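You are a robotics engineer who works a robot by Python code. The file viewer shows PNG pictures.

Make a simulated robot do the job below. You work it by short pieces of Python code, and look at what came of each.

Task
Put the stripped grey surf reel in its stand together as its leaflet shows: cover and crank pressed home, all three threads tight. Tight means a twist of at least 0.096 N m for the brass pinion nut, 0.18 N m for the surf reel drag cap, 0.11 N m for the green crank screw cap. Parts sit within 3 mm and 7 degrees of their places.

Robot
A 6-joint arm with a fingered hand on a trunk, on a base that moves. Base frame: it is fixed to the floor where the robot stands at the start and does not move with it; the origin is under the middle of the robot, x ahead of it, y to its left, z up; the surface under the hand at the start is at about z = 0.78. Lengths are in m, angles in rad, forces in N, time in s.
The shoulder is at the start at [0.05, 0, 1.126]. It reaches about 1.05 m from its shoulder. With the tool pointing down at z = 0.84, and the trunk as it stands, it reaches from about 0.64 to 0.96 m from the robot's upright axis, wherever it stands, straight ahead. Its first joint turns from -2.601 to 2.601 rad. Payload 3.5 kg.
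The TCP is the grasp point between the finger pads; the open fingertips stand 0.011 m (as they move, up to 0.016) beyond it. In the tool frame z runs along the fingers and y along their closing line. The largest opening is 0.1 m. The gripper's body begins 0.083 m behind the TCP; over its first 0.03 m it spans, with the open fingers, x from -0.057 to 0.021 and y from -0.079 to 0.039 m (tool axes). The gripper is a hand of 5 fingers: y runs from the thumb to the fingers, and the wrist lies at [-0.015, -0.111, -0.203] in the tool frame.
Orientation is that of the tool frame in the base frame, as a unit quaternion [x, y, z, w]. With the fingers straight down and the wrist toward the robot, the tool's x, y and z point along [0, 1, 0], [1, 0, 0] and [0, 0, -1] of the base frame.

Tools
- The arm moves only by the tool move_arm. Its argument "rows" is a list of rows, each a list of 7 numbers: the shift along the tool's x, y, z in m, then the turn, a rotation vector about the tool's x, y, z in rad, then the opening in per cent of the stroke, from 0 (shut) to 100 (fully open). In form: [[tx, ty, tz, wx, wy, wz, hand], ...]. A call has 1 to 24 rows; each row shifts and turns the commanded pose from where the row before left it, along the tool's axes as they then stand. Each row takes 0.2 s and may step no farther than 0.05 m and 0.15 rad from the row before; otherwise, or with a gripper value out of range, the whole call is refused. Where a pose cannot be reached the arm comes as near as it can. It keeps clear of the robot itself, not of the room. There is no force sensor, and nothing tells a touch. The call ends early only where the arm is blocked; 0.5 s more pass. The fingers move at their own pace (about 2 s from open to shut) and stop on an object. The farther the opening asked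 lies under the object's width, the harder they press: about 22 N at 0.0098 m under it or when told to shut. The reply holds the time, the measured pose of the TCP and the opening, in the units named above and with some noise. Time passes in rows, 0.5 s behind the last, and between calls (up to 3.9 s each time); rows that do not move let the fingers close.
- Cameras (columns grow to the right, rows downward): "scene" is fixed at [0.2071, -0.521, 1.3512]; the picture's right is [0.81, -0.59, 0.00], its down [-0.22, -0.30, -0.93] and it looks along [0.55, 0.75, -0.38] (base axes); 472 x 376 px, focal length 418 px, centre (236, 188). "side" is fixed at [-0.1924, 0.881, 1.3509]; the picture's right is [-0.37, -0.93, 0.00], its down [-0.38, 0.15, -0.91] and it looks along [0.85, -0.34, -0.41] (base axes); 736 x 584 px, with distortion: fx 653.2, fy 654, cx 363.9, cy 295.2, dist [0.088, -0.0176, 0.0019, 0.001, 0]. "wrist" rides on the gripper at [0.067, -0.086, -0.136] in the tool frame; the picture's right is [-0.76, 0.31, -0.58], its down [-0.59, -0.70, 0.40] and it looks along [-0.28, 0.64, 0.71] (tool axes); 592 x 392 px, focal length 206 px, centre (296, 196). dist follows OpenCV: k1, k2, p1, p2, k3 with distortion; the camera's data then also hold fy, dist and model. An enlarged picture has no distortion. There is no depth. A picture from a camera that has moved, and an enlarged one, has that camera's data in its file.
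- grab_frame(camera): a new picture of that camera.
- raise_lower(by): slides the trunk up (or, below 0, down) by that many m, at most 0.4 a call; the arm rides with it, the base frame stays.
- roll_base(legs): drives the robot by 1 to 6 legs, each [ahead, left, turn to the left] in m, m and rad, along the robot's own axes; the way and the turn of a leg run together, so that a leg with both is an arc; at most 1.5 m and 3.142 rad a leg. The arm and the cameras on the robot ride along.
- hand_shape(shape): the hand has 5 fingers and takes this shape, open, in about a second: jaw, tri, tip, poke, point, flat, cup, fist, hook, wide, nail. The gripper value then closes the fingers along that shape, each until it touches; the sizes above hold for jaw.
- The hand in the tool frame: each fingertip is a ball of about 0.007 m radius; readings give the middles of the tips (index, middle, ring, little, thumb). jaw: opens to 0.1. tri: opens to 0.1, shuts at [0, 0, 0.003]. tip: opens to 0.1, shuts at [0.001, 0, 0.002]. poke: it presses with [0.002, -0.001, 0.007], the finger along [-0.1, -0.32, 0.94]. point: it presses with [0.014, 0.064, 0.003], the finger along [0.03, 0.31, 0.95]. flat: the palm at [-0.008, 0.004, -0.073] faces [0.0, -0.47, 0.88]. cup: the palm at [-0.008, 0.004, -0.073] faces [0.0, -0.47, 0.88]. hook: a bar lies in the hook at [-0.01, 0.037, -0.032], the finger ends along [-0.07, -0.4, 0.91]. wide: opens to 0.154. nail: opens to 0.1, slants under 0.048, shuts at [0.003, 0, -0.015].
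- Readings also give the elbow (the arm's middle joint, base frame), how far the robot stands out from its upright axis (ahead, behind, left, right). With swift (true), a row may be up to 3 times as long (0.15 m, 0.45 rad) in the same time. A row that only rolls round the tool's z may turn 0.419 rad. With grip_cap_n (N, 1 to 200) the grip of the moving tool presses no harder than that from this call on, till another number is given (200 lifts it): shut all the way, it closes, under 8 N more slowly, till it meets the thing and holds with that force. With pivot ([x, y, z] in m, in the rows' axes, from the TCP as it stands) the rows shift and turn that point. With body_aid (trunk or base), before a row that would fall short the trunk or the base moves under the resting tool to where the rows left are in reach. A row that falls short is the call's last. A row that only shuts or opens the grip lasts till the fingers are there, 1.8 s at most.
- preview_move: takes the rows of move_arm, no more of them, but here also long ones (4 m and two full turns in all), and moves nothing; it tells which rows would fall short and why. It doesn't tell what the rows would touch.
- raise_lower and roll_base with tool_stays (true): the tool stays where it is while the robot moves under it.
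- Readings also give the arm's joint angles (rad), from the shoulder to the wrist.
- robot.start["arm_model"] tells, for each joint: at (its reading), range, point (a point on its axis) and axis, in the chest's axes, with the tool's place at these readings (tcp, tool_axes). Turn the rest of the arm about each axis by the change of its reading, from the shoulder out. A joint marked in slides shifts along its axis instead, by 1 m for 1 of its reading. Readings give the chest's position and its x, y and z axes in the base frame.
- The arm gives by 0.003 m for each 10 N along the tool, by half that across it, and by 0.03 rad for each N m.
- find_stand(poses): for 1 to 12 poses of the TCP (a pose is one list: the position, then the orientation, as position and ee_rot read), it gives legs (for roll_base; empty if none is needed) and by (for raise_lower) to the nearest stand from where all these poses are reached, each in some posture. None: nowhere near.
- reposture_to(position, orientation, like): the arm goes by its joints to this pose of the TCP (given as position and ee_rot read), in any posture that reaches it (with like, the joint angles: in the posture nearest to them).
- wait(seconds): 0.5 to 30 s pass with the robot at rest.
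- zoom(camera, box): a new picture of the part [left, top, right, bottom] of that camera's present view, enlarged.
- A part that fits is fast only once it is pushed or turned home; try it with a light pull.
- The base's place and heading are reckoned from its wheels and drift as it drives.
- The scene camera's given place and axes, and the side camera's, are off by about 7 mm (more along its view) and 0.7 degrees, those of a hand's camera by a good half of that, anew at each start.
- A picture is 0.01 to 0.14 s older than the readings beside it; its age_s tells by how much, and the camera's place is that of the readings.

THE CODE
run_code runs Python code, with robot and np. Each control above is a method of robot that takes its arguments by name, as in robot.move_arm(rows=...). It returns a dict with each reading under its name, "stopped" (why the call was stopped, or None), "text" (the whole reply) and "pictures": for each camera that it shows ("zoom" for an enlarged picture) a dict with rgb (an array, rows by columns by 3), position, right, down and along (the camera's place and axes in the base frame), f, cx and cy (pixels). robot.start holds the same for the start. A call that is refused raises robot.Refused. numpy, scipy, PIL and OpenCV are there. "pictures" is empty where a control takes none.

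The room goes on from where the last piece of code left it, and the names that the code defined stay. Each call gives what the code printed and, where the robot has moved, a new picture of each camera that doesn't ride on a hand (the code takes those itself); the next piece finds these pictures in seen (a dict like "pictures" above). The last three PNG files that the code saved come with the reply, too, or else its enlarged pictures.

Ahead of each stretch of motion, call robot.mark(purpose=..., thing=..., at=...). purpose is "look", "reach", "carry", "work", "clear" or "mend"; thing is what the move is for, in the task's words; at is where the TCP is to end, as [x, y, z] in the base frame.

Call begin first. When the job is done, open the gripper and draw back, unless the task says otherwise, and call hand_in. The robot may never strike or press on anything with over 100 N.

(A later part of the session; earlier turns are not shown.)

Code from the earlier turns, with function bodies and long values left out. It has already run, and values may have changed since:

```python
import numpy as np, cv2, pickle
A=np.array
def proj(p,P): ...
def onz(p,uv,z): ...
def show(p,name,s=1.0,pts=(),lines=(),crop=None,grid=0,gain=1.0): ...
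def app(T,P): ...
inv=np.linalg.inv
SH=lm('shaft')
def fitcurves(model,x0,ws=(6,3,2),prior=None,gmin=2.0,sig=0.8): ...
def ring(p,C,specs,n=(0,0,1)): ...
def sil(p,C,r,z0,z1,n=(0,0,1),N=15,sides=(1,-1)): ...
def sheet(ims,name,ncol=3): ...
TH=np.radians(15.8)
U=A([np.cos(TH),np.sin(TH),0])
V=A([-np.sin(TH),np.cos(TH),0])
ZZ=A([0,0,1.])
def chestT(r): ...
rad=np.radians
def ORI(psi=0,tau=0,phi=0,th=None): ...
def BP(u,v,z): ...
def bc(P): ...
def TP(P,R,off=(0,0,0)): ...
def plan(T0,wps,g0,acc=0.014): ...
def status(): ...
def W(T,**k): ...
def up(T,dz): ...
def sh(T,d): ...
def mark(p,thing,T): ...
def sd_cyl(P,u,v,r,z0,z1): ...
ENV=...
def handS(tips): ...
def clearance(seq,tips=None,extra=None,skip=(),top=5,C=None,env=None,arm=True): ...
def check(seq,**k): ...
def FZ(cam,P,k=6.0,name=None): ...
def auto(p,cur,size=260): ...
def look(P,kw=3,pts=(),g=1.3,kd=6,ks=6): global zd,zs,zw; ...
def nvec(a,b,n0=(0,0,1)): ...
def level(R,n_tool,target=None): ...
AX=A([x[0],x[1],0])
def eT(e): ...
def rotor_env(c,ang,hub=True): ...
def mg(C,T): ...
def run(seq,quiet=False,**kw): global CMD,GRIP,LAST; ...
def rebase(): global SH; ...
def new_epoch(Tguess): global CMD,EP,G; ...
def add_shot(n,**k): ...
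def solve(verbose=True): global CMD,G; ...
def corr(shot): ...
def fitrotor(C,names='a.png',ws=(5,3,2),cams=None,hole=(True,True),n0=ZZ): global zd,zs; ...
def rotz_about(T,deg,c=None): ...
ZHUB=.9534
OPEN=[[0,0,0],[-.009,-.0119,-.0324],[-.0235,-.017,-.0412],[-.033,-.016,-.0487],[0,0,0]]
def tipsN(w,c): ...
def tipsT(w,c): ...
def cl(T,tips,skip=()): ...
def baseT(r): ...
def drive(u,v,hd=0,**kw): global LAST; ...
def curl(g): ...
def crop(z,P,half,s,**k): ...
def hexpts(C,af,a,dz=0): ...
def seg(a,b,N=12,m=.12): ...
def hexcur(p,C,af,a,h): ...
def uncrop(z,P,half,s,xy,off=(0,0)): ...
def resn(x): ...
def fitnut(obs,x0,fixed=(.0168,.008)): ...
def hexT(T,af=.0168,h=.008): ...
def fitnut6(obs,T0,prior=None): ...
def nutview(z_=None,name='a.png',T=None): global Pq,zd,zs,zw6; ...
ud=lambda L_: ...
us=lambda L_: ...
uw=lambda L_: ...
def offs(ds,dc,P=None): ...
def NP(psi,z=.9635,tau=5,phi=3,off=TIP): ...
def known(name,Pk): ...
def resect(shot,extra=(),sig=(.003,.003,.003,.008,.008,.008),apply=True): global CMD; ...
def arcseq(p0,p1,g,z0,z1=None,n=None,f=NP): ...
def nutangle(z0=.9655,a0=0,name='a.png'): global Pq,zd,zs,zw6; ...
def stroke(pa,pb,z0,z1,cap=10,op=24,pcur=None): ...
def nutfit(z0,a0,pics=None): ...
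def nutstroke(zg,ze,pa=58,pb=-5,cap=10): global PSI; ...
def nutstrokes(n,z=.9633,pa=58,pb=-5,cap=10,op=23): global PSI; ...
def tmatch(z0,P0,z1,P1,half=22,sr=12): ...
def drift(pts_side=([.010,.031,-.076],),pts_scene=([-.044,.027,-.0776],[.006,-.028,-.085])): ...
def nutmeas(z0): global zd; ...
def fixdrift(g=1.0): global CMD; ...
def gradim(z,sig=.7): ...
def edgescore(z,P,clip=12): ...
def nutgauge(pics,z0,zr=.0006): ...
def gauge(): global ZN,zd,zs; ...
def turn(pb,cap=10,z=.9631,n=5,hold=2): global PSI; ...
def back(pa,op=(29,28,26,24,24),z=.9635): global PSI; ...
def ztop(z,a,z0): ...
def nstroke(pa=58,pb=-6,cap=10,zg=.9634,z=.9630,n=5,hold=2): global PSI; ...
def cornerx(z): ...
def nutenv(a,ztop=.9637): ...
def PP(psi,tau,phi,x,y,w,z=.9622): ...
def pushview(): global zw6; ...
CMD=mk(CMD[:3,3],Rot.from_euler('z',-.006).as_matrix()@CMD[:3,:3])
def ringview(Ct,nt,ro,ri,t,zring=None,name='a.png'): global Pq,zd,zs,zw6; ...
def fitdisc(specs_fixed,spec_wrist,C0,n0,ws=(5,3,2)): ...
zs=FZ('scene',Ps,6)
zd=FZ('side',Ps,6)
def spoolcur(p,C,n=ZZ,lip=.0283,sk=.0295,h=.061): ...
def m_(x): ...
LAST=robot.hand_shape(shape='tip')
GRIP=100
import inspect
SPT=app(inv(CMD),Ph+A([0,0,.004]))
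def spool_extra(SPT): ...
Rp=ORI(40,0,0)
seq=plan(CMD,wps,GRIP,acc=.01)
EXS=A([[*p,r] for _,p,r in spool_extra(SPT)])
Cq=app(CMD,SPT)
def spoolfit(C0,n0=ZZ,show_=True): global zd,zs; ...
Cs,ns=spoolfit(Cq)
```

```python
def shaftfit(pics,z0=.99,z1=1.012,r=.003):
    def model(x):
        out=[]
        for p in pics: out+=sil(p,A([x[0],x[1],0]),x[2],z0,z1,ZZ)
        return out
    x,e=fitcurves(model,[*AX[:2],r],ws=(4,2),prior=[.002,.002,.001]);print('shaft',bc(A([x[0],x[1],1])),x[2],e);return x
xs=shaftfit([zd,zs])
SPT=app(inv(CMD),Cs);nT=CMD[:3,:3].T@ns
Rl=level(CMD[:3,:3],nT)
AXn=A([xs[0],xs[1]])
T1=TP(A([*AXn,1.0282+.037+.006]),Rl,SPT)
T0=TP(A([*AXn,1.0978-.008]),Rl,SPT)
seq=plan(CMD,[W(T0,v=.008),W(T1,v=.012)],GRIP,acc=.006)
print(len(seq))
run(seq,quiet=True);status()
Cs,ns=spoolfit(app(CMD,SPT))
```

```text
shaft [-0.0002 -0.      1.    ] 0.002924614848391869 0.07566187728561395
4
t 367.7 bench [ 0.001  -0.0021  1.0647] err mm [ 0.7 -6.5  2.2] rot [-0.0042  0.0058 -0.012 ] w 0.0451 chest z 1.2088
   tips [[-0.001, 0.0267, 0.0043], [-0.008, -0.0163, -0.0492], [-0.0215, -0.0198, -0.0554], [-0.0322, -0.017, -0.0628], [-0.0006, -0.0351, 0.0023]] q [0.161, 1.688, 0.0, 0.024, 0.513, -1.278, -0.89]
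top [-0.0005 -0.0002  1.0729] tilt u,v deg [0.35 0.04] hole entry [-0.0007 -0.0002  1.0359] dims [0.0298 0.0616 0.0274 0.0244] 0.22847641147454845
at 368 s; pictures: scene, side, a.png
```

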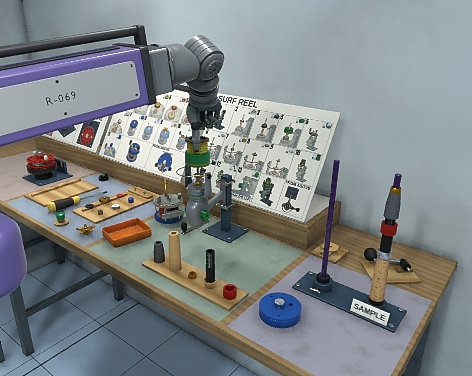

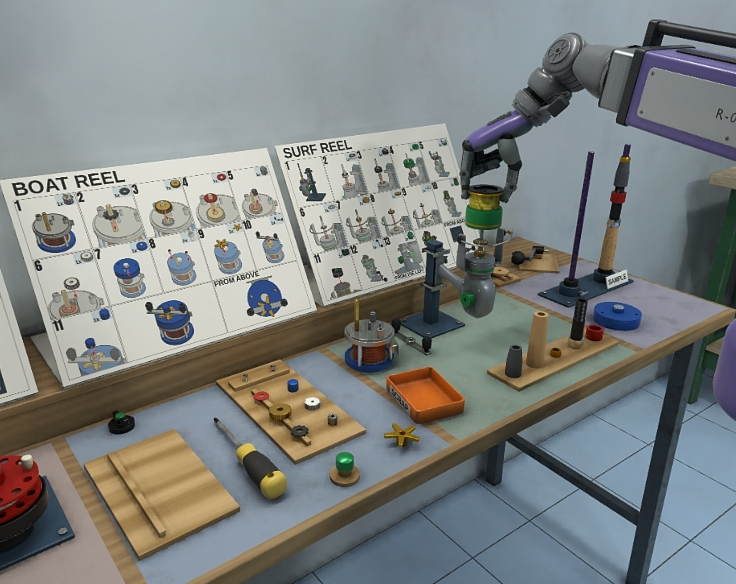

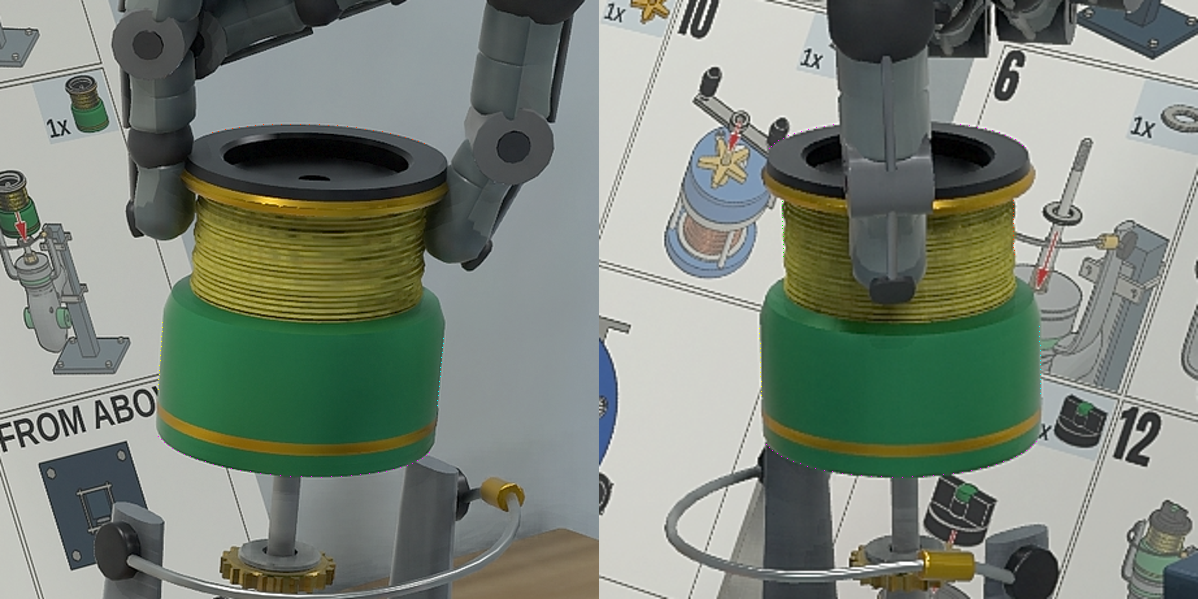

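```python
T=sh(CMD,0.0005*U+0.0002*V) if False else CMD.copy()
T[:3,3]+=0.0005*U+0.0002*V
seq=[(up(T,-d),GRIP) for d in (.003,.006,.009,.012,.015,.018)]
run(seq,quiet=True);status()
Cs,ns=spoolfit(app(CMD,SPT))
print('expected',bc(app(CMD,SPT)))
```

```text
t 369.3 bench [ 0.0013 -0.0008  1.0475] err mm [ 0.2 -5.5  3. ] rot [-0.0042  0.0058 -0.012 ] w 0.0451 chest z 1.2088
   tips [[0.0, 0.0255, 0.0036], [-0.008, -0.0163, -0.0492], [-0.0215, -0.0198, -0.0554], [-0.0322, -0.017, -0.0628], [-0.0006, -0.0351, 0.0023]] q [0.159, 1.653, 0.0, 0.023, 0.518, -1.248, -0.906]
top [0.0002 0.0007 1.0556] tilt u,v deg [0.35 0.47] hole entry [-0.0001  0.0004  1.0186] dims [0.0299 0.0616 0.0273 0.0244] 0.20201758612913284
expected [0.0003 0.0002 1.0532]
at 369 s; pictures: scene, side, a.png
```

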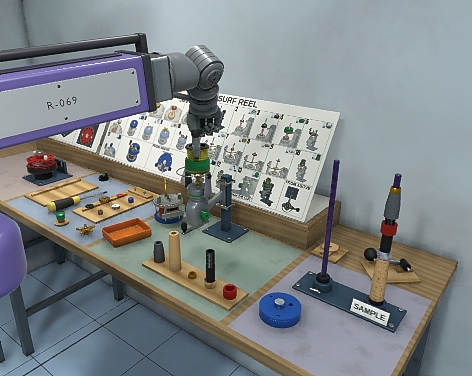

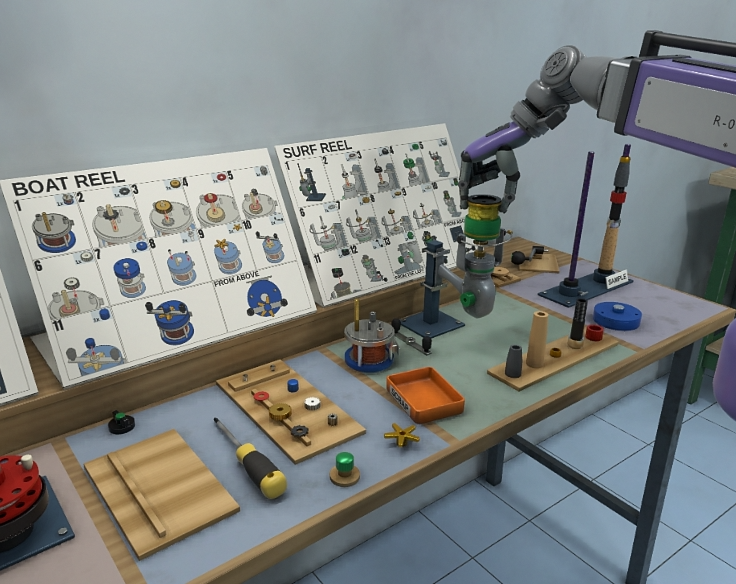

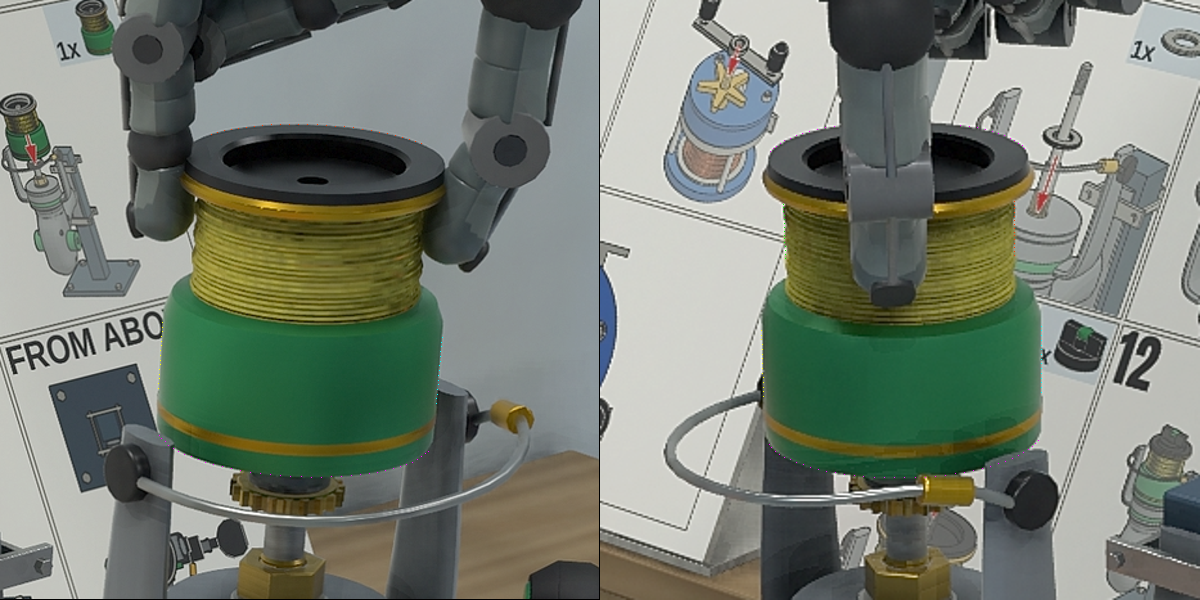

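```python
T=CMD.copy();T[:3,3]+=-0.0003*U-0.0004*V
seq=[(up(T,-d),GRIP) for d in (.005,.012,.019,.025,.030,.033,.035)]
check(seq,skip=('shaft',),tips=tipsT(.048,curl(30)))
run(seq,quiet=True);status()
Cs,ns=spoolfit(app(CMD,SPT)+A([0,0,.002]))
print('expected',bc(app(CMD,SPT)))
zw=FZ('wrist',Cs,3);show(zw,'c.png',1.6,gain=1.4)
```

```text
7 rows; margin 0.11 dq max [0.   0.01 0.   0.   0.   0.01 0.01] end q [ 0.15  1.57  0.    0.02  0.54 -1.18 -0.96]
  clear [('index', 'rotor', 8.8, 6), ('thumb', 'rotor', 10.0, 6), ('thumb', 'nutS', 39.1, 6), ('middle', 'rotor', 39.9, 6), ('index', 'nutS', 42.9, 6)]
t 372.0 bench [0.0027 0.0001 1.0106] err mm [ 1.5 -3.8  1.1] rot [-0.0042  0.0058 -0.012 ] w 0.045 chest z 1.2088
   tips [[0.0005, 0.0265, 0.0035], [-0.008, -0.0163, -0.0492], [-0.0215, -0.0198, -0.0554], [-0.0322, -0.017, -0.0628], [-0.0001, -0.0353, 0.003]] q [0.161, 1.581, 0.0, 0.023, 0.532, -1.185, -0.946]
top [0.0002 0.0002 1.019 ] tilt u,v deg [0.16 0.35] hole entry [ 0.0001 -0.      0.982 ] dims [0.0304 0.0613 0.0274 0.0245] 0.2274806817287756
expected [ 0.     -0.0002  1.0182]
at 372 s; pictures: scene, side, a.png, c.png
```

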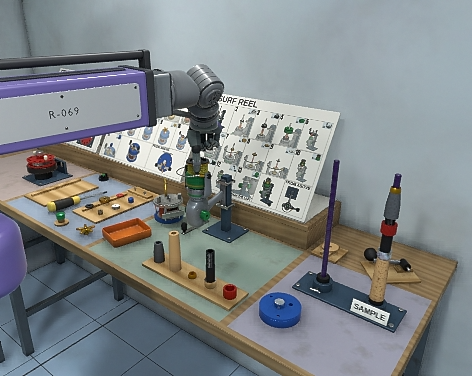

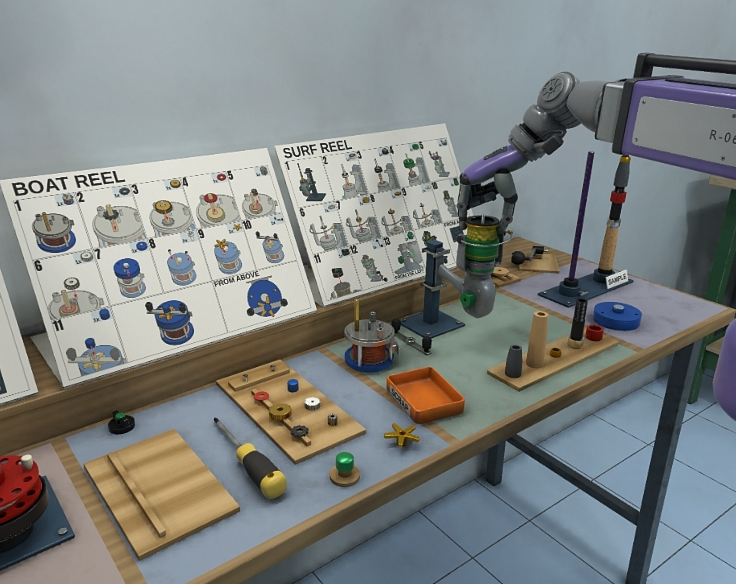

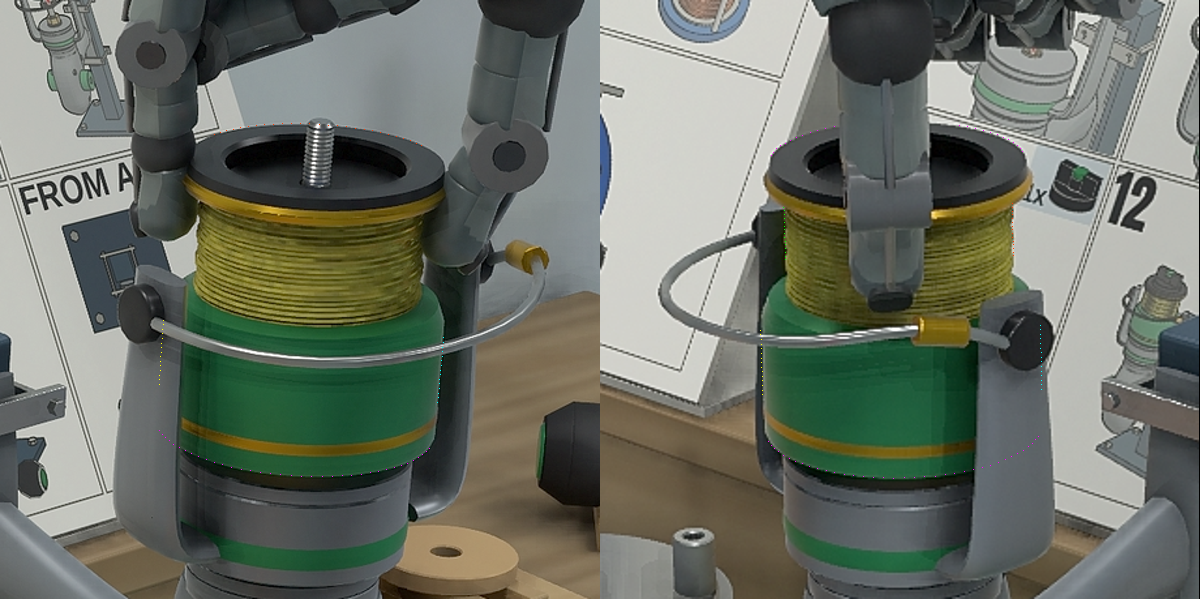

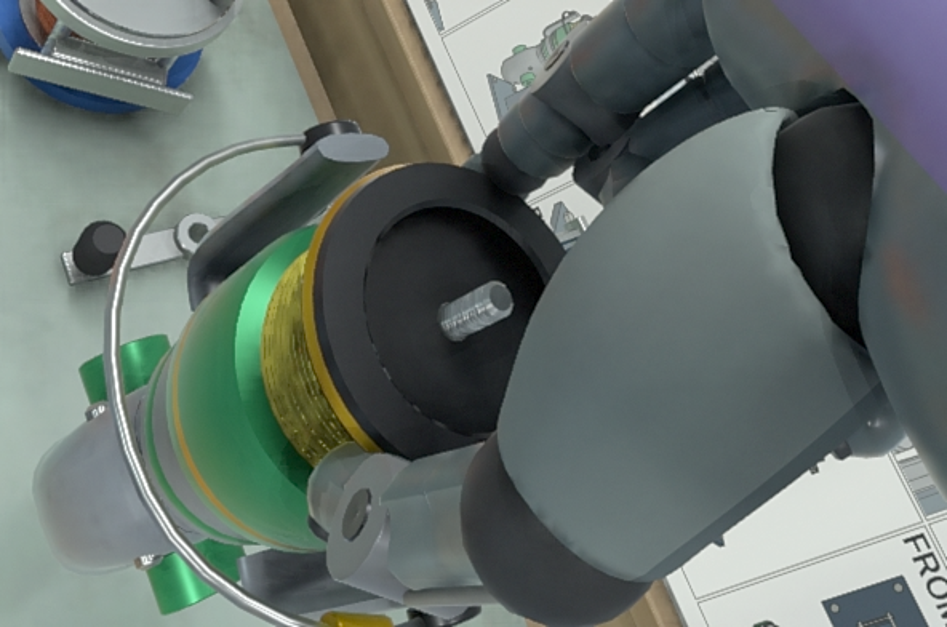

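```python
run([(up(CMD,-.0013),GRIP),(up(CMD,-.0025),GRIP)],quiet=True);status()
Cs,ns=spoolfit(app(CMD,SPT)+A([0,0,.002]))
print('expected',bc(app(CMD,SPT)))
```

```text
t 372.6 bench [0.0018 0.0002 1.0106] err mm [ 0.6 -3.9  3.6] rot [-0.0042  0.0058 -0.012 ] w 0.045 chest z 1.2091
   tips [[0.0005, 0.0265, 0.0035], [-0.008, -0.0163, -0.0492], [-0.0215, -0.0198, -0.0554], [-0.0322, -0.017, -0.0628], [-0.0001, -0.0353, 0.003]] q [0.161, 1.58, 0.0, 0.023, 0.532, -1.183, -0.948]
top [0.     0.     1.0182] tilt u,v deg [0.41 0.36] hole entry [-0.0002 -0.0002  0.9813] dims [0.03   0.0616 0.0273 0.0245] 0.0411642065397323
expected [ 0.     -0.0002  1.0157]
at 373 s; pictures: scene, side, a.png
```

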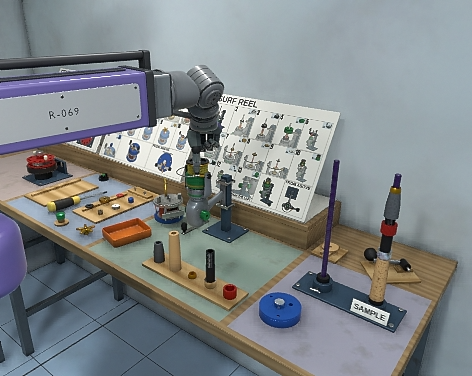

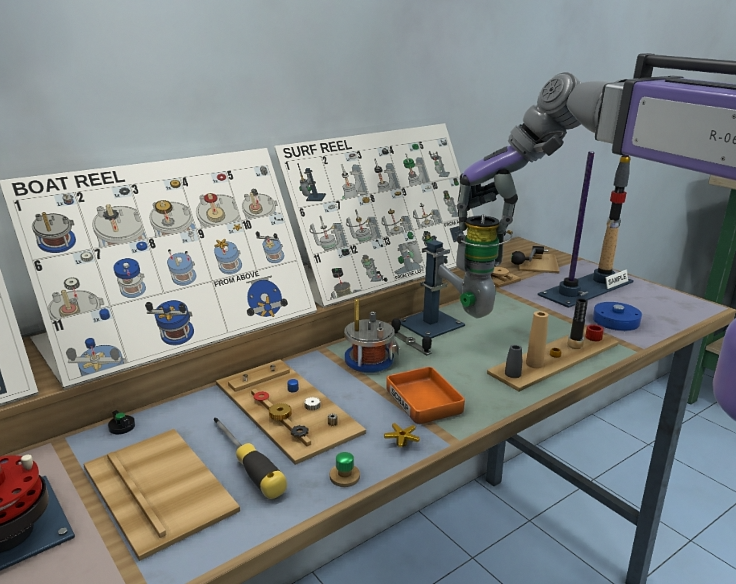

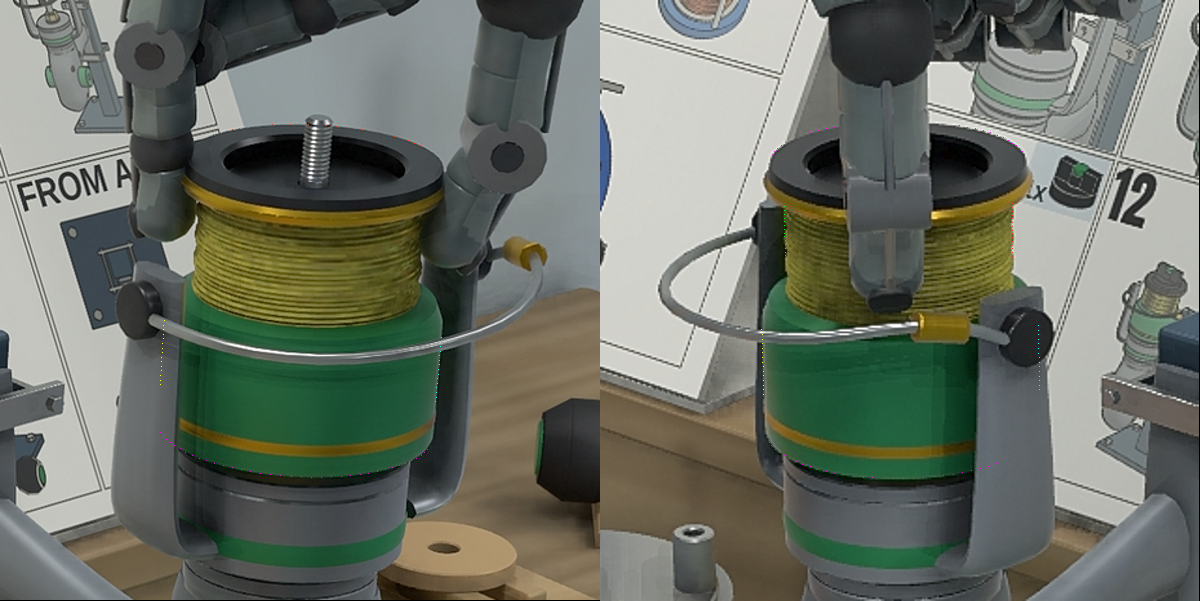

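```python
print(ENV['shaft'](A([[*AX[:2],1.05],[*AX[:2],1.0]])))
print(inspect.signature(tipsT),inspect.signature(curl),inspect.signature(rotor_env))
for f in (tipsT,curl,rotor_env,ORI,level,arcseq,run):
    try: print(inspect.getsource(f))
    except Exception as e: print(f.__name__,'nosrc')
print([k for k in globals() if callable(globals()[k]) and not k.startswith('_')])
```

```text
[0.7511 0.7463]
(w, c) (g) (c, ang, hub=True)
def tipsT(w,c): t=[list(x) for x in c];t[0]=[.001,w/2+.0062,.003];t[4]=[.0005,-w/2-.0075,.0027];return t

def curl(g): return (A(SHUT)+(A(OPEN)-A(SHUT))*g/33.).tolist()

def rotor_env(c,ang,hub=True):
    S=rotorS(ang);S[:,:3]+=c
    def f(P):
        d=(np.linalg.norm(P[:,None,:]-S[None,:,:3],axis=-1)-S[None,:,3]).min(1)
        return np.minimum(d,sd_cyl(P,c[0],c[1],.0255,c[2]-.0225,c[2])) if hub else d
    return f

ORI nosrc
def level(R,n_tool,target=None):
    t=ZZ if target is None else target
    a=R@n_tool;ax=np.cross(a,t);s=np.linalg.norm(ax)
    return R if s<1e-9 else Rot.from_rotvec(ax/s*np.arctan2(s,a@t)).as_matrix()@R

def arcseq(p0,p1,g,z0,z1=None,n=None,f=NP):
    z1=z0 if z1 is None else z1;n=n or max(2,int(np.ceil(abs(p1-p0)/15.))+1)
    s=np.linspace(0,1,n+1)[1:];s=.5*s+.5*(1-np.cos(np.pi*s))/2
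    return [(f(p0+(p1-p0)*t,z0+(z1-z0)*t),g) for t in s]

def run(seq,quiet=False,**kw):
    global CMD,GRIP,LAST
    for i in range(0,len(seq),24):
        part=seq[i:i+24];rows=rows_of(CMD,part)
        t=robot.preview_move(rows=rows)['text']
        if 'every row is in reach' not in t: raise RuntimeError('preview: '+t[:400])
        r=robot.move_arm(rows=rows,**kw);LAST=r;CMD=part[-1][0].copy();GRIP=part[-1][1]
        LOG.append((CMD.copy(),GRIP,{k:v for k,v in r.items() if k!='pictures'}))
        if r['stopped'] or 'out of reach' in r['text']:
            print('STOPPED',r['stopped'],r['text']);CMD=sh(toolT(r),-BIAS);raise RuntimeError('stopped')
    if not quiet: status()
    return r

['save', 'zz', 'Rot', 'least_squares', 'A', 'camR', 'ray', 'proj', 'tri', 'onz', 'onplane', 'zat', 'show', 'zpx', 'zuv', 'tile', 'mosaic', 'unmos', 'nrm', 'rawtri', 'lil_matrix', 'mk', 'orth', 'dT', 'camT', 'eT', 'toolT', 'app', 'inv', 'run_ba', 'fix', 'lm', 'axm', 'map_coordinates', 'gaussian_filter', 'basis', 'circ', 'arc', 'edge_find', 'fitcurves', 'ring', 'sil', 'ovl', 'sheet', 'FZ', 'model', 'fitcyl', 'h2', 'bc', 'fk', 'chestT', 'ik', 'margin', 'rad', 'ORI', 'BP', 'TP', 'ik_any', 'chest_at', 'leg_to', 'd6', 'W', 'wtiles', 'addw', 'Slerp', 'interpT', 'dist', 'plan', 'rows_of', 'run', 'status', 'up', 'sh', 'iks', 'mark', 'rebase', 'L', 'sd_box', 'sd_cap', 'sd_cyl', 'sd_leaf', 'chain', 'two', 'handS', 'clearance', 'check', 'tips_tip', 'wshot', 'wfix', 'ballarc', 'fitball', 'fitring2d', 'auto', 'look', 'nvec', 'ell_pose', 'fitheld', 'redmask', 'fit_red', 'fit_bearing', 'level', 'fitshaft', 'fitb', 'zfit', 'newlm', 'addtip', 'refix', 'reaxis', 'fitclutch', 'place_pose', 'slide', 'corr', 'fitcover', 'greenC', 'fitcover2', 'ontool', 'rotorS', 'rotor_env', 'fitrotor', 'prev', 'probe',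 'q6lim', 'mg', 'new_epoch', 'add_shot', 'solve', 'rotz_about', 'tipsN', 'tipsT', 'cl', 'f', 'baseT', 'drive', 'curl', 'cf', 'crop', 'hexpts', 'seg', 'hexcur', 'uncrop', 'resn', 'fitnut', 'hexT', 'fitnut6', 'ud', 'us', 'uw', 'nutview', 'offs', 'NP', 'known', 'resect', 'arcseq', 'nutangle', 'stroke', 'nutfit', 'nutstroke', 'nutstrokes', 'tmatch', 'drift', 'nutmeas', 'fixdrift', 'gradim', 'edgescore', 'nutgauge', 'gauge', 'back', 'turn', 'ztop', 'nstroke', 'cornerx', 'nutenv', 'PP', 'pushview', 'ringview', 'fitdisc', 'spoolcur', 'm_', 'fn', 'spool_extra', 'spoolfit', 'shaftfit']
at 373 s; pictures: none, as the robot has not moved
```

```python
zw=FZ('wrist',A([*AX[:2],1.0]),2.2);show(zw,'a.png',2,gain=1.3)
ENV['spool']=lambda P: np.minimum(np.minimum(sd_cyl(P,0,0,.0283,1.0128,1.0182),sd_cyl(P,0,0,.0245,.985,1.0182)),sd_cyl(P,0,0,.030,.957,.986))
S=handS(tipsT(.07,curl(70)) if False else tipsT(.07,OPEN)) if len(inspect.signature(handS).parameters)==1 else None
if S is not None:
    for k,v in S.items(): print(k,A(v).round(3).tolist())
```

```text
(tips)
index [[0.01, 0.031, -0.076, 0.008], [0.01, 0.032, -0.073, 0.008], [0.009, 0.032, -0.07, 0.008], [0.009, 0.033, -0.067, 0.008], [0.009, 0.034, -0.064, 0.008], [0.008, 0.034, -0.061, 0.008], [0.008, 0.035, -0.058, 0.008], [0.008, 0.036, -0.055, 0.008], [0.007, 0.036, -0.052, 0.008], [0.007, 0.037, -0.049, 0.008], [0.007, 0.038, -0.046, 0.008], [0.006, 0.038, -0.043, 0.008], [0.006, 0.039, -0.04, 0.008], [0.005, 0.04, -0.037, 0.008], [0.005, 0.04, -0.034, 0.008], [0.005, 0.04, -0.034, 0.008], [0.005, 0.04, -0.031, 0.008], [0.004, 0.04, -0.028, 0.008], [0.004, 0.04, -0.025, 0.008], [0.004, 0.041, -0.022, 0.008], [0.003, 0.041, -0.018, 0.008], [0.003, 0.041, -0.015, 0.008], [0.003, 0.041, -0.012, 0.007], [0.002, 0.041, -0.009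, 0.007], [0.002, 0.041, -0.006, 0.007], [0.002, 0.041, -0.003, 0.007], [0.001, 0.041, -0.0, 0.007], [0.001, 0.041, 0.003, 0.007]]
middle [[-0.008, 0.032, -0.076, 0.008], [-0.009, 0.032, -0.073, 0.008], [-0.009, 0.032, -0.07, 0.008], [-0.009, 0.031, -0.067, 0.008], [-0.009, 0.031, -0.064, 0.008], [-0.009, 0.031, -0.061, 0.008], [-0.009, 0.031, -0.058, 0.008], [-0.009, 0.031, -0.055, 0.008], [-0.009, 0.03, -0.052, 0.008], [-0.009, 0.03, -0.048, 0.008], [-0.009, 0.03, -0.045, 0.008], [-0.009, 0.03, -0.042, 0.008], [-0.009, 0.03, -0.039, 0.008], [-0.009, 0.029, -0.036, 0.008], [-0.009, 0.029, -0.033, 0.008], [-0.009, 0.029, -0.03, 0.008], [-0.009, 0.029, -0.03, 0.008], [-0.009, 0.026, -0.03, 0.008], [-0.009, 0.023, -0.03, 0.008], [-0.009, 0.02, -0.031, 0.008], [-0.009, 0.016, -0.031, 0.008], [-0.009, 0.013, -0.031, 0.008], [-0.009, 0.01, -0.031, 0.008], [-0.009, 0.007, -0.031, 0.007], [-0.009, 0.004, -0.032, 0.007], [-0.009, 0.001, -0.032, 0.007], [-0.009, -0.002, -0.032, 0.007], [-0.009, -0.006, -0.032, 0.007], [-0.009, -0.009, -0.032, 0.007], [-0.009, -0.012, -0.032, 0.007]]
ring [[-0.027, 0.03, -0.076, 0.008], [-0.027, 0.03, -0.073, 0.008], [-0.027, 0.029, -0.07, 0.008], [-0.027, 0.029, -0.067, 0.008], [-0.026, 0.029, -0.063, 0.008], [-0.026, 0.028, -0.06, 0.008], [-0.026, 0.028, -0.057, 0.008], [-0.026, 0.027, -0.054, 0.008], [-0.026, 0.027, -0.051, 0.008], [-0.026, 0.027, -0.048, 0.008], [-0.026, 0.026, -0.044, 0.008], [-0.026, 0.026, -0.041, 0.008], [-0.025, 0.026, -0.038, 0.008], [-0.025, 0.025, -0.035, 0.008], [-0.025, 0.025, -0.032, 0.008], [-0.025, 0.025, -0.032, 0.008], [-0.025, 0.022, -0.032, 0.008], [-0.025, 0.019, -0.033, 0.008], [-0.025, 0.016, -0.034, 0.008], [-0.025, 0.013, -0.035, 0.008], [-0.025, 0.01, -0.035, 0.008], [-0.024, 0.007, -0.036, 0.008], [-0.024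, 0.004, -0.037, 0.008], [-0.024, 0.001, -0.037, 0.007], [-0.024, -0.002, -0.038, 0.007], [-0.024, -0.005, -0.039, 0.007], [-0.024, -0.008, -0.039, 0.007], [-0.024, -0.011, -0.04, 0.007], [-0.024, -0.014, -0.041, 0.007], [-0.024, -0.017, -0.041, 0.007]]
little [[-0.044, 0.027, -0.078, 0.008], [-0.044, 0.026, -0.075, 0.008], [-0.043, 0.025, -0.072, 0.008], [-0.043, 0.024, -0.069, 0.008], [-0.042, 0.023, -0.066, 0.008], [-0.042, 0.022, -0.063, 0.008], [-0.041, 0.022, -0.06, 0.008], [-0.041, 0.021, -0.058, 0.008], [-0.04, 0.02, -0.055, 0.008], [-0.04, 0.019, -0.052, 0.008], [-0.039, 0.018, -0.049, 0.008], [-0.039, 0.017, -0.046, 0.008], [-0.038, 0.016, -0.043, 0.008], [-0.038, 0.016, -0.043, 0.008], [-0.038, 0.013, -0.044, 0.008], [-0.037, 0.01, -0.044, 0.008], [-0.037, 0.007, -0.045, 0.008], [-0.036, 0.004, -0.045, 0.008], [-0.036, 0.002, -0.046, 0.008], [-0.035, -0.001, -0.046, 0.007], [-0.035, -0.004, -0.047, 0.007], [-0.034, -0.007, -0.047, 0.007], [-0.034, -0.01, -0.048, 0.007], [-0.033, -0.013, -0.048, 0.007], [-0.033, -0.016, -0.049, 0.007]]
thumb [[0.006, -0.028, -0.09, 0.017], [0.006, -0.031, -0.085, 0.016], [0.005, -0.034, -0.081, 0.016], [0.005, -0.036, -0.076, 0.015], [0.005, -0.039, -0.071, 0.014], [0.004, -0.042, -0.067, 0.014], [0.004, -0.045, -0.062, 0.013], [0.004, -0.048, -0.058, 0.013], [0.003, -0.051, -0.053, 0.012], [0.003, -0.051, -0.053, 0.009], [0.003, -0.05, -0.05, 0.009], [0.003, -0.05, -0.047, 0.009], [0.002, -0.05, -0.044, 0.009], [0.002, -0.05, -0.04, 0.009], [0.002, -0.05, -0.037, 0.009], [0.002, -0.05, -0.034, 0.009], [0.001, -0.049, -0.031, 0.009], [0.001, -0.049, -0.028, 0.009], [0.001, -0.049, -0.025, 0.009], [0.001, -0.049, -0.022, 0.009], [0.0, -0.049, -0.019, 0.008], [0.0, -0.049, -0.019, 0.008], [0.0, -0.048, -0.016, 0.008], [0.0, -0.047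, -0.013, 0.008], [0.0, -0.046, -0.009, 0.008], [0.0, -0.045, -0.006, 0.008], [0.0, -0.044, -0.003, 0.008], [0.0, -0.043, -0.0, 0.008], [0.0, -0.042, 0.003, 0.008]]
palm [[0.008, 0.022, -0.083, 0.014], [0.008, 0.017, -0.085, 0.014], [0.007, 0.012, -0.087, 0.015], [0.007, 0.008, -0.089, 0.015], [0.007, 0.003, -0.091, 0.016], [0.006, -0.002, -0.093, 0.016], [0.006, -0.007, -0.095, 0.016], [0.006, -0.012, -0.097, 0.017], [0.006, -0.016, -0.098, 0.017], [0.005, -0.021, -0.1, 0.018], [0.005, -0.026, -0.102, 0.018], [0.005, -0.031, -0.104, 0.018], [0.004, -0.036, -0.106, 0.019], [0.004, -0.04, -0.108, 0.019], [0.004, -0.045, -0.11, 0.02], [0.003, -0.05, -0.112, 0.02], [-0.008, 0.022, -0.083, 0.014], [-0.008, 0.017, -0.085, 0.014], [-0.008, 0.012, -0.087, 0.015], [-0.008, 0.008, -0.089, 0.015], [-0.008, 0.003, -0.091, 0.016], [-0.008, -0.002, -0.093, 0.016], [-0.009, -0.007, -0.095, 0.016], [-0.009, -0.012, -0.097, 0.017], [-0.009, -0.016, -0.098, 0.017], [-0.009, -0.021, -0.1, 0.018], [-0.009, -0.026, -0.102, 0.018], [-0.009, -0.031, -0.104, 0.018], [-0.009, -0.036, -0.106, 0.019], [-0.009, -0.04, -0.108, 0.019], [-0.009, -0.045, -0.11, 0.02], [-0.009, -0.05, -0.112, 0.02], [-0.026, 0.022, -0.083, 0.014], [-0.026, 0.017, -0.085, 0.014], [-0.026, 0.012, -0.087, 0.015], [-0.026, 0.008, -0.089, 0.015], [-0.025, 0.003, -0.091, 0.016], [-0.025, -0.002, -0.093, 0.016], [-0.025, -0.007, -0.095, 0.016], [-0.025, -0.012, -0.097, 0.017], [-0.025, -0.016, -0.098, 0.017], [-0.025, -0.021, -0.1, 0.018], [-0.025, -0.026, -0.102, 0.018], [-0.024, -0.031, -0.104, 0.018], [-0.024, -0.036, -0.106, 0.019], [-0.024, -0.04, -0.108, 0.019], [-0.024, -0.045, -0.11, 0.02], [-0.024, -0.05, -0.112, 0.02], [-0.044, 0.022, -0.083, 0.014], [-0.044, 0.017, -0.085, 0.014], [-0.043, 0.012, -0.087, 0.015], [-0.043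, 0.008, -0.089, 0.015], [-0.042, 0.003, -0.091, 0.016], [-0.042, -0.002, -0.093, 0.016], [-0.042, -0.007, -0.095, 0.016], [-0.041, -0.012, -0.097, 0.017], [-0.041, -0.016, -0.098, 0.017], [-0.041, -0.021, -0.1, 0.018], [-0.04, -0.026, -0.102, 0.018], [-0.04, -0.031, -0.104, 0.018], [-0.039, -0.036, -0.106, 0.019], [-0.039, -0.04, -0.108, 0.019], [-0.039, -0.045, -0.11, 0.02], [-0.038, -0.05, -0.112, 0.02]]
wrist [[-0.015, -0.062, -0.138, 0.042], [-0.015, -0.072, -0.151, 0.044], [-0.015, -0.082, -0.164, 0.046], [-0.015, -0.092, -0.177, 0.048], [-0.015, -0.101, -0.19, 0.05], [-0.015, -0.111, -0.203, 0.052]]
cam [[0.073, -0.096, -0.148, 0.022], [0.073, -0.096, -0.149, 0.022], [0.073, -0.096, -0.148, 0.008], [0.063, -0.093, -0.148, 0.008], [0.052, -0.09, -0.149, 0.008], [0.042, -0.087, -0.149, 0.008], [0.031, -0.084, -0.149, 0.008], [0.021, -0.081, -0.149, 0.008], [0.01, -0.078, -0.15, 0.008], [0.0, -0.075, -0.15, 0.008]]
at 373 s; pictures: a.png
```

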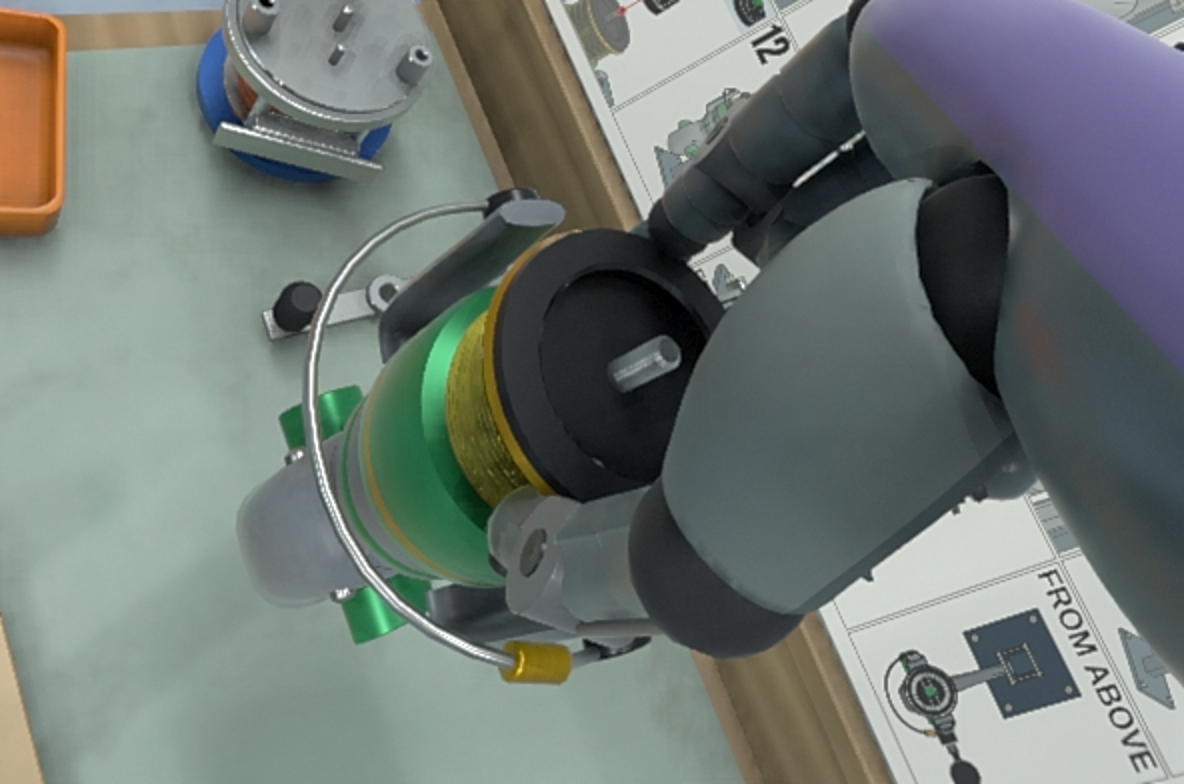

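```python
def bang(P):
    b=bc(P);return np.degrees(np.arctan2(b[1],b[0]))%360,np.hypot(b[0],b[1])
for xy in [(530,213),(498,213),(564,213)]:
    print(bang(onz(zw,(xy[0]/2,xy[1]/2),0.999)))
print(bang(onz(zw,(536/2,663/2),0.9991)))
IDX=A([.0002,.0382,.0034]);THB=A([.0004,-.0395,.0033])
def polar(a,r,z): return BP(r*np.cos(rad(a)),r*np.sin(rad(a)),z)
for tau in (12,-12):
  for psi in (42,55,70):
    T=TP(polar(psi,.0395,.996),ORI(psi,tau,0),IDX)
    print(tau,psi,'thumb',bang(app(T,THB)),app(T,THB)[2].round(4),'mg',round(mg(chestT(LAST),T),2))
    print('   ',clearance([(T,64)],tips=tipsT(.064,OPEN),top=6))
```

```text
(np.float64(83.91684084765726), np.float64(0.039169602169437566))
(np.float64(94.59039486698552), np.float64(0.04054804827693664))
(np.float64(71.57296675972238), np.float64(0.03932096397999703))
(np.float64(230.4170132256378), np.float64(0.04781589287087136))
12 42 thumb (np.float64(221.73776362135067), np.float64(0.038200400108493716)) 0.9961 mg 0.28
    [('thumb', 'rotor', -4.0, 0), ('middle', 'spool', 1.2, 0), ('ring', 'spool', 4.2, 0), ('index', 'spool', 4.6, 0), ('thumb', 'spool', 6.0, 0), ('middle', 'shaft', 6.0, 0)]
12 55 thumb (np.float64(234.73776362135067), np.float64(0.03820040010849365)) 0.9961 mg 0.08
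    [('index', 'rotor', -2.3, 0), ('thumb', 'rotor', -1.9, 0), ('middle', 'spool', 1.2, 0), ('ring', 'spool', 4.2, 0), ('index', 'spool', 4.6, 0), ('thumb', 'spool', 6.0, 0)]
12 70 thumb (np.float64(249.73776362135067), np.float64(0.038200400108493675)) 0.9961 mg -0.09
    [('index', 'rotor', -8.5, 0), ('thumb', 'rotor', -8.0, 0), ('middle', 'spool', 1.2, 0), ('ring', 'spool', 4.2, 0), ('index', 'spool', 4.6, 0), ('thumb', 'spool', 6.0, 0)]
-12 42 thumb (np.float64(221.67539635012574), np.float64(0.03820061305679172)) 0.9961 mg -0.05
    [('middle', 'shaft', -4.6, 0), ('thumb', 'rotor', -3.9, 0), ('middle', 'spool', 4.6, 0), ('index', 'spool', 5.1, 0), ('index', 'rotor', 5.6, 0), ('thumb', 'spool', 5.9, 0)]
-12 55 thumb (np.float64(234.67539635012554), np.float64(0.03820061305679171)) 0.9961 mg 0.03
    [('middle', 'shaft', -4.6, 0), ('index', 'rotor', -2.8, 0), ('thumb', 'rotor', -2.5, 0), ('middle', 'spool', 4.6, 0), ('index', 'spool', 5.1, 0), ('thumb', 'spool', 5.9, 0)]
-12 70 thumb (np.float64(249.67539635012565), np.float64(0.03820061305679173)) 0.9961 mg 0.16
    [('index', 'rotor', -8.8, 0), ('thumb', 'rotor', -8.3, 0), ('middle', 'shaft', -4.6, 0), ('middle', 'spool', 4.6, 0), ('index', 'spool', 5.1, 0), ('thumb', 'spool', 5.9, 0)]
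at 373 s; pictures: none, as the robot has not moved
```

```python
Pm=A([*AX[:2],0.995])
zd=FZ('side',Pm,6);zs=FZ('scene',Pm,6)
def rpts(a): return [polar(a-90,.0395,.999),polar(a+90,.0395,.999),polar(a+56.5,.047,.9991),polar(a-90,.045,.9914),polar(a+90,.045,.9914)]
show(zd,'a.png',1.6,pts=[proj(zd,p) for p in rpts(163)+rpts(180)],gain=1.3)
show(zs,'b.png',2.5,pts=[proj(zs,p) for p in rpts(163)+rpts(180)],gain=1.3)
print(np.degrees(TH))
```

```text
15.886531945781062
at 373 s; pictures: a.png, b.png
```

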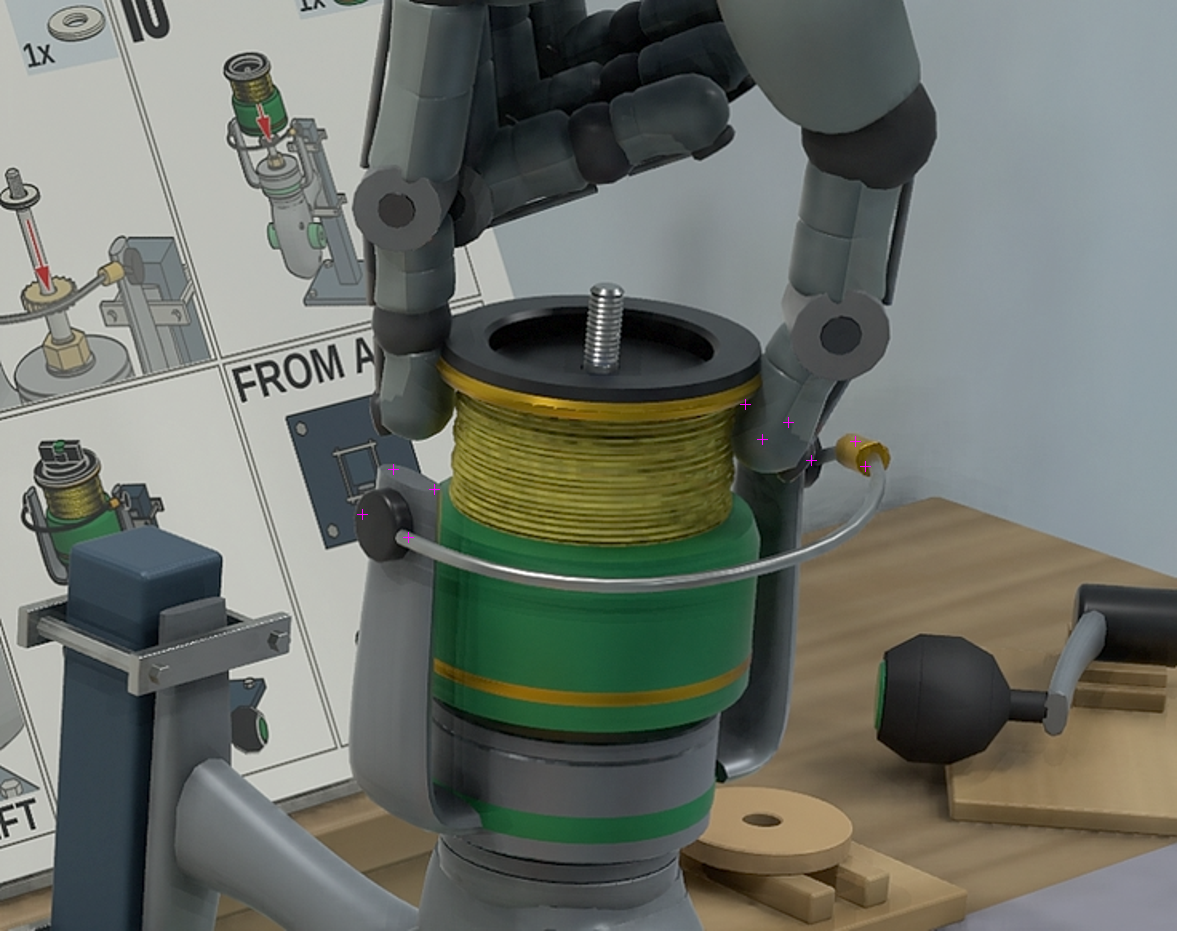

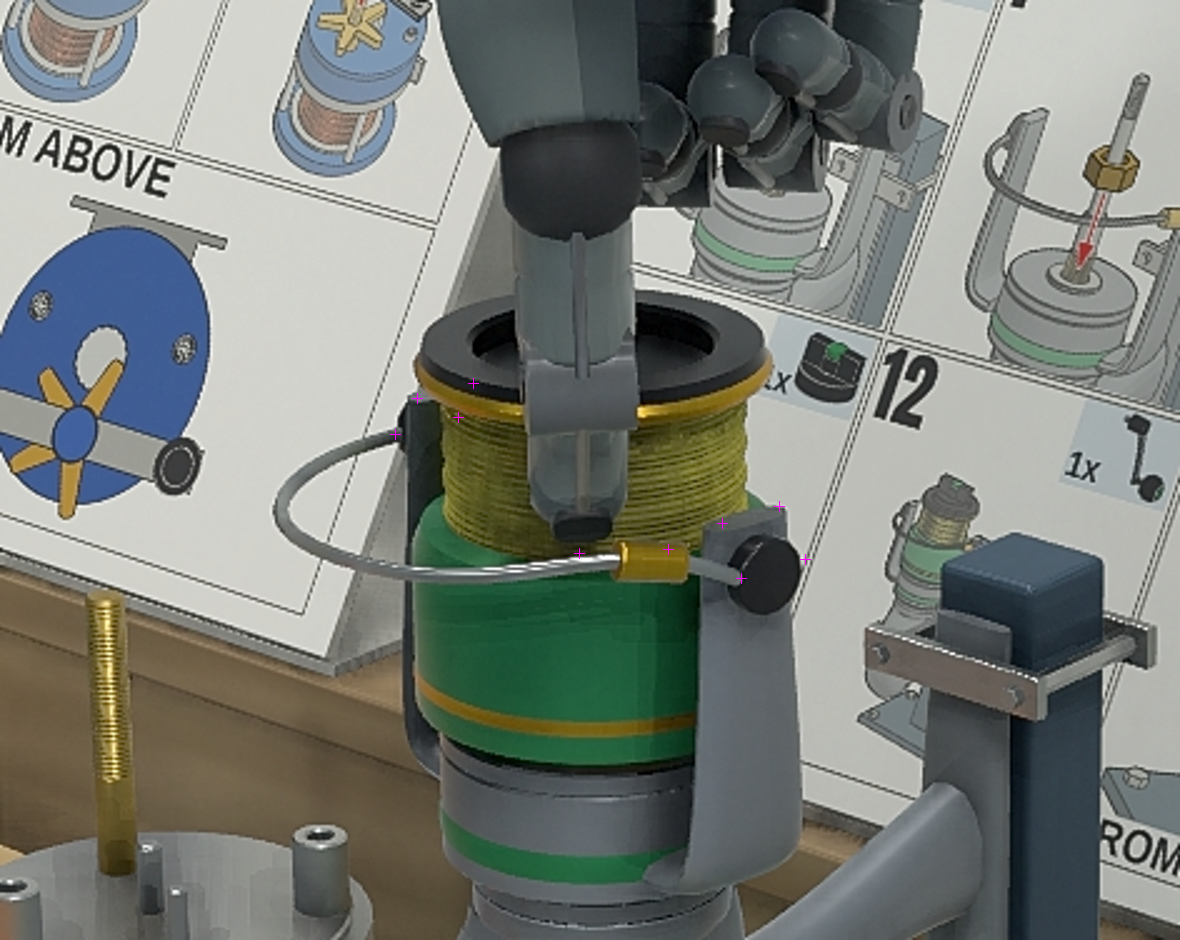

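```python
ENV['rotor']=rotor_env(A([0,0,ZHUB]),170)
for phi in (15,-15):
  for psi,a,tau in ((42,45,0),(46,58,4),(50,69.5,6),(42,69.5,0)):
    T=TP(polar(a,.040,.9955),ORI(psi,tau,phi),IDX)
    print(phi,psi,a,'thumb',np.round(bang(app(T,THB)),3),app(T,THB)[2].round(4),'mg',round(mg(chestT(LAST),T),2))
    print('   ',clearance([(T,64)],tips=tipsT(.064,OPEN),top=5))
```

```text
15 42 45 thumb [218.26    0.035] 1.0157 mg 0.3
    [('thumb', 'spool', -0.8, 0), ('middle', 'shaft', 6.3, 0), ('index', 'spool', 7.2, 0), ('middle', 'spool', 7.5, 0), ('index', 'rotor', 9.3, 0)]
15 46 58 thumb [214.803   0.037] 1.0157 mg 0.34
    [('index', 'rotor', 0.5, 0), ('thumb', 'spool', 0.7, 0), ('middle', 'shaft', 4.5, 0), ('middle', 'spool', 6.3, 0), ('index', 'spool', 7.3, 0)]
15 50 69.5 thumb [212.96    0.039] 1.0156 mg 0.2
    [('index', 'rotor', -7.3, 0), ('thumb', 'spool', 3.1, 0), ('middle', 'shaft', 3.2, 0), ('middle', 'spool', 5.4, 0), ('ring', 'spool', 7.0, 0)]
15 42 69.5 thumb [196.728   0.044] 1.0157 mg 0.23
    [('index', 'rotor', -7.3, 0), ('middle', 'shaft', 5.9, 0), ('middle', 'spool', 6.2, 0), ('ring', 'spool', 7.4, 0), ('index', 'spool', 7.4, 0)]
-15 42 45 thumb [218.265   0.035] 0.9755 mg -0.03
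    [('thumb', 'rotor', -9.0, 0), ('middle', 'spool', -8.1, 0), ('middle', 'shaft', -3.4, 0), ('thumb', 'spool', -2.1, 0), ('ring', 'spool', -0.8, 0)]
-15 46 58 thumb [210.586   0.037] 0.9755 mg 0.04
    [('middle', 'spool', -8.8, 0), ('thumb', 'rotor', -8.3, 0), ('middle', 'shaft', -7.9, 0), ('ring', 'spool', -2.6, 0), ('index', 'spool', -0.4, 0)]
-15 50 69.5 thumb [207.287   0.041] 0.9756 mg 0.1
    [('middle', 'spool', -9.2, 0), ('middle', 'shaft', -8.3, 0), ('index', 'rotor', -7.5, 0), ('thumb', 'rotor', -7.3, 0), ('ring', 'spool', -3.5, 0)]
-15 42 69.5 thumb [196.757   0.044] 0.9755 mg -0.1
    [('middle', 'spool', -8.1, 0), ('index', 'rotor', -7.4, 0), ('ring', 'shaft', -4.2, 0), ('thumb', 'rotor', -4.1, 0), ('middle', 'shaft', -1.1, 0)]
at 373 s; pictures: none, as the robot has not moved
```

```python
IDX=A([.0002,.0402,.0034])
print(bang(app(CMD,IDX)),app(CMD,IDX)[2])
T1=up(CMD,.0025)
T2=up(CMD,.0035);T2[:3,3]+=-0.002*CMD[:3,1]
def RP(a,r,z,phi,psi=42,tau=2): return TP(polar(a,r,z),ORI(psi,tau,phi),IDX)
s1=[(T1,68),(T1,68),(T2,68),(RP(41,.0412,1.0055,3,41,1),68)]
s2=[(RP(45,.0405,1.0005,7.5),68),(RP(51,.040,.9965,11),68),(RP(57,.040,.9955,12),68),(RP(61.5,.040,.9955,12),68),(RP(65,.040,.9955,12),68),(RP(67.3,.040,.9955,12),68),(RP(68.4,.040,.9955,12),68)]
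for T,g in (s1+s2)[2:]: print(round(mg(chestT(LAST),T),2),clearance([(T,68)],tips=tipsT(.068,OPEN),top=4))
```

```text
(np.float64(42.51584753132329), np.float64(0.04472547276522588)) 1.0040809968348345
0.1 [('thumb', 'rotor', 1.2, 0), ('thumb', 'spool', 4.3, 0), ('middle', 'shaft', 6.3, 0), ('index', 'spool', 7.2, 0)]
0.15 [('thumb', 'rotor', 2.6, 0), ('thumb', 'spool', 4.8, 0), ('index', 'spool', 6.1, 0), ('middle', 'shaft', 7.6, 0)]
0.22 [('thumb', 'rotor', 3.8, 0), ('thumb', 'spool', 4.8, 0), ('middle', 'shaft', 5.4, 0), ('index', 'spool', 6.6, 0)]
0.25 [('middle', 'shaft', 2.7, 0), ('thumb', 'spool', 5.2, 0), ('thumb', 'rotor', 5.2, 0), ('index', 'rotor', 5.3, 0)]
0.25 [('index', 'rotor', 1.2, 0), ('middle', 'shaft', 1.9, 0), ('middle', 'spool', 5.4, 0), ('thumb', 'spool', 6.5, 0)]
0.23 [('index', 'rotor', -1.9, 0), ('middle', 'shaft', 1.8, 0), ('middle', 'spool', 5.2, 0), ('ring', 'spool', 6.8, 0)]
0.22 [('index', 'rotor', -4.3, 0), ('middle', 'shaft', 2.0, 0), ('middle', 'spool', 5.1, 0), ('ring', 'spool', 6.3, 0)]
0.21 [('index', 'rotor', -5.8, 0), ('middle', 'shaft', 2.3, 0), ('middle', 'spool', 4.9, 0), ('ring', 'spool', 6.1, 0)]
0.21 [('index', 'rotor', -6.6, 0), ('middle', 'shaft', 2.5, 0), ('middle', 'spool', 4.9, 0), ('ring', 'spool', 6.1, 0)]
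at 373 s; pictures: none, as the robot has not moved
```

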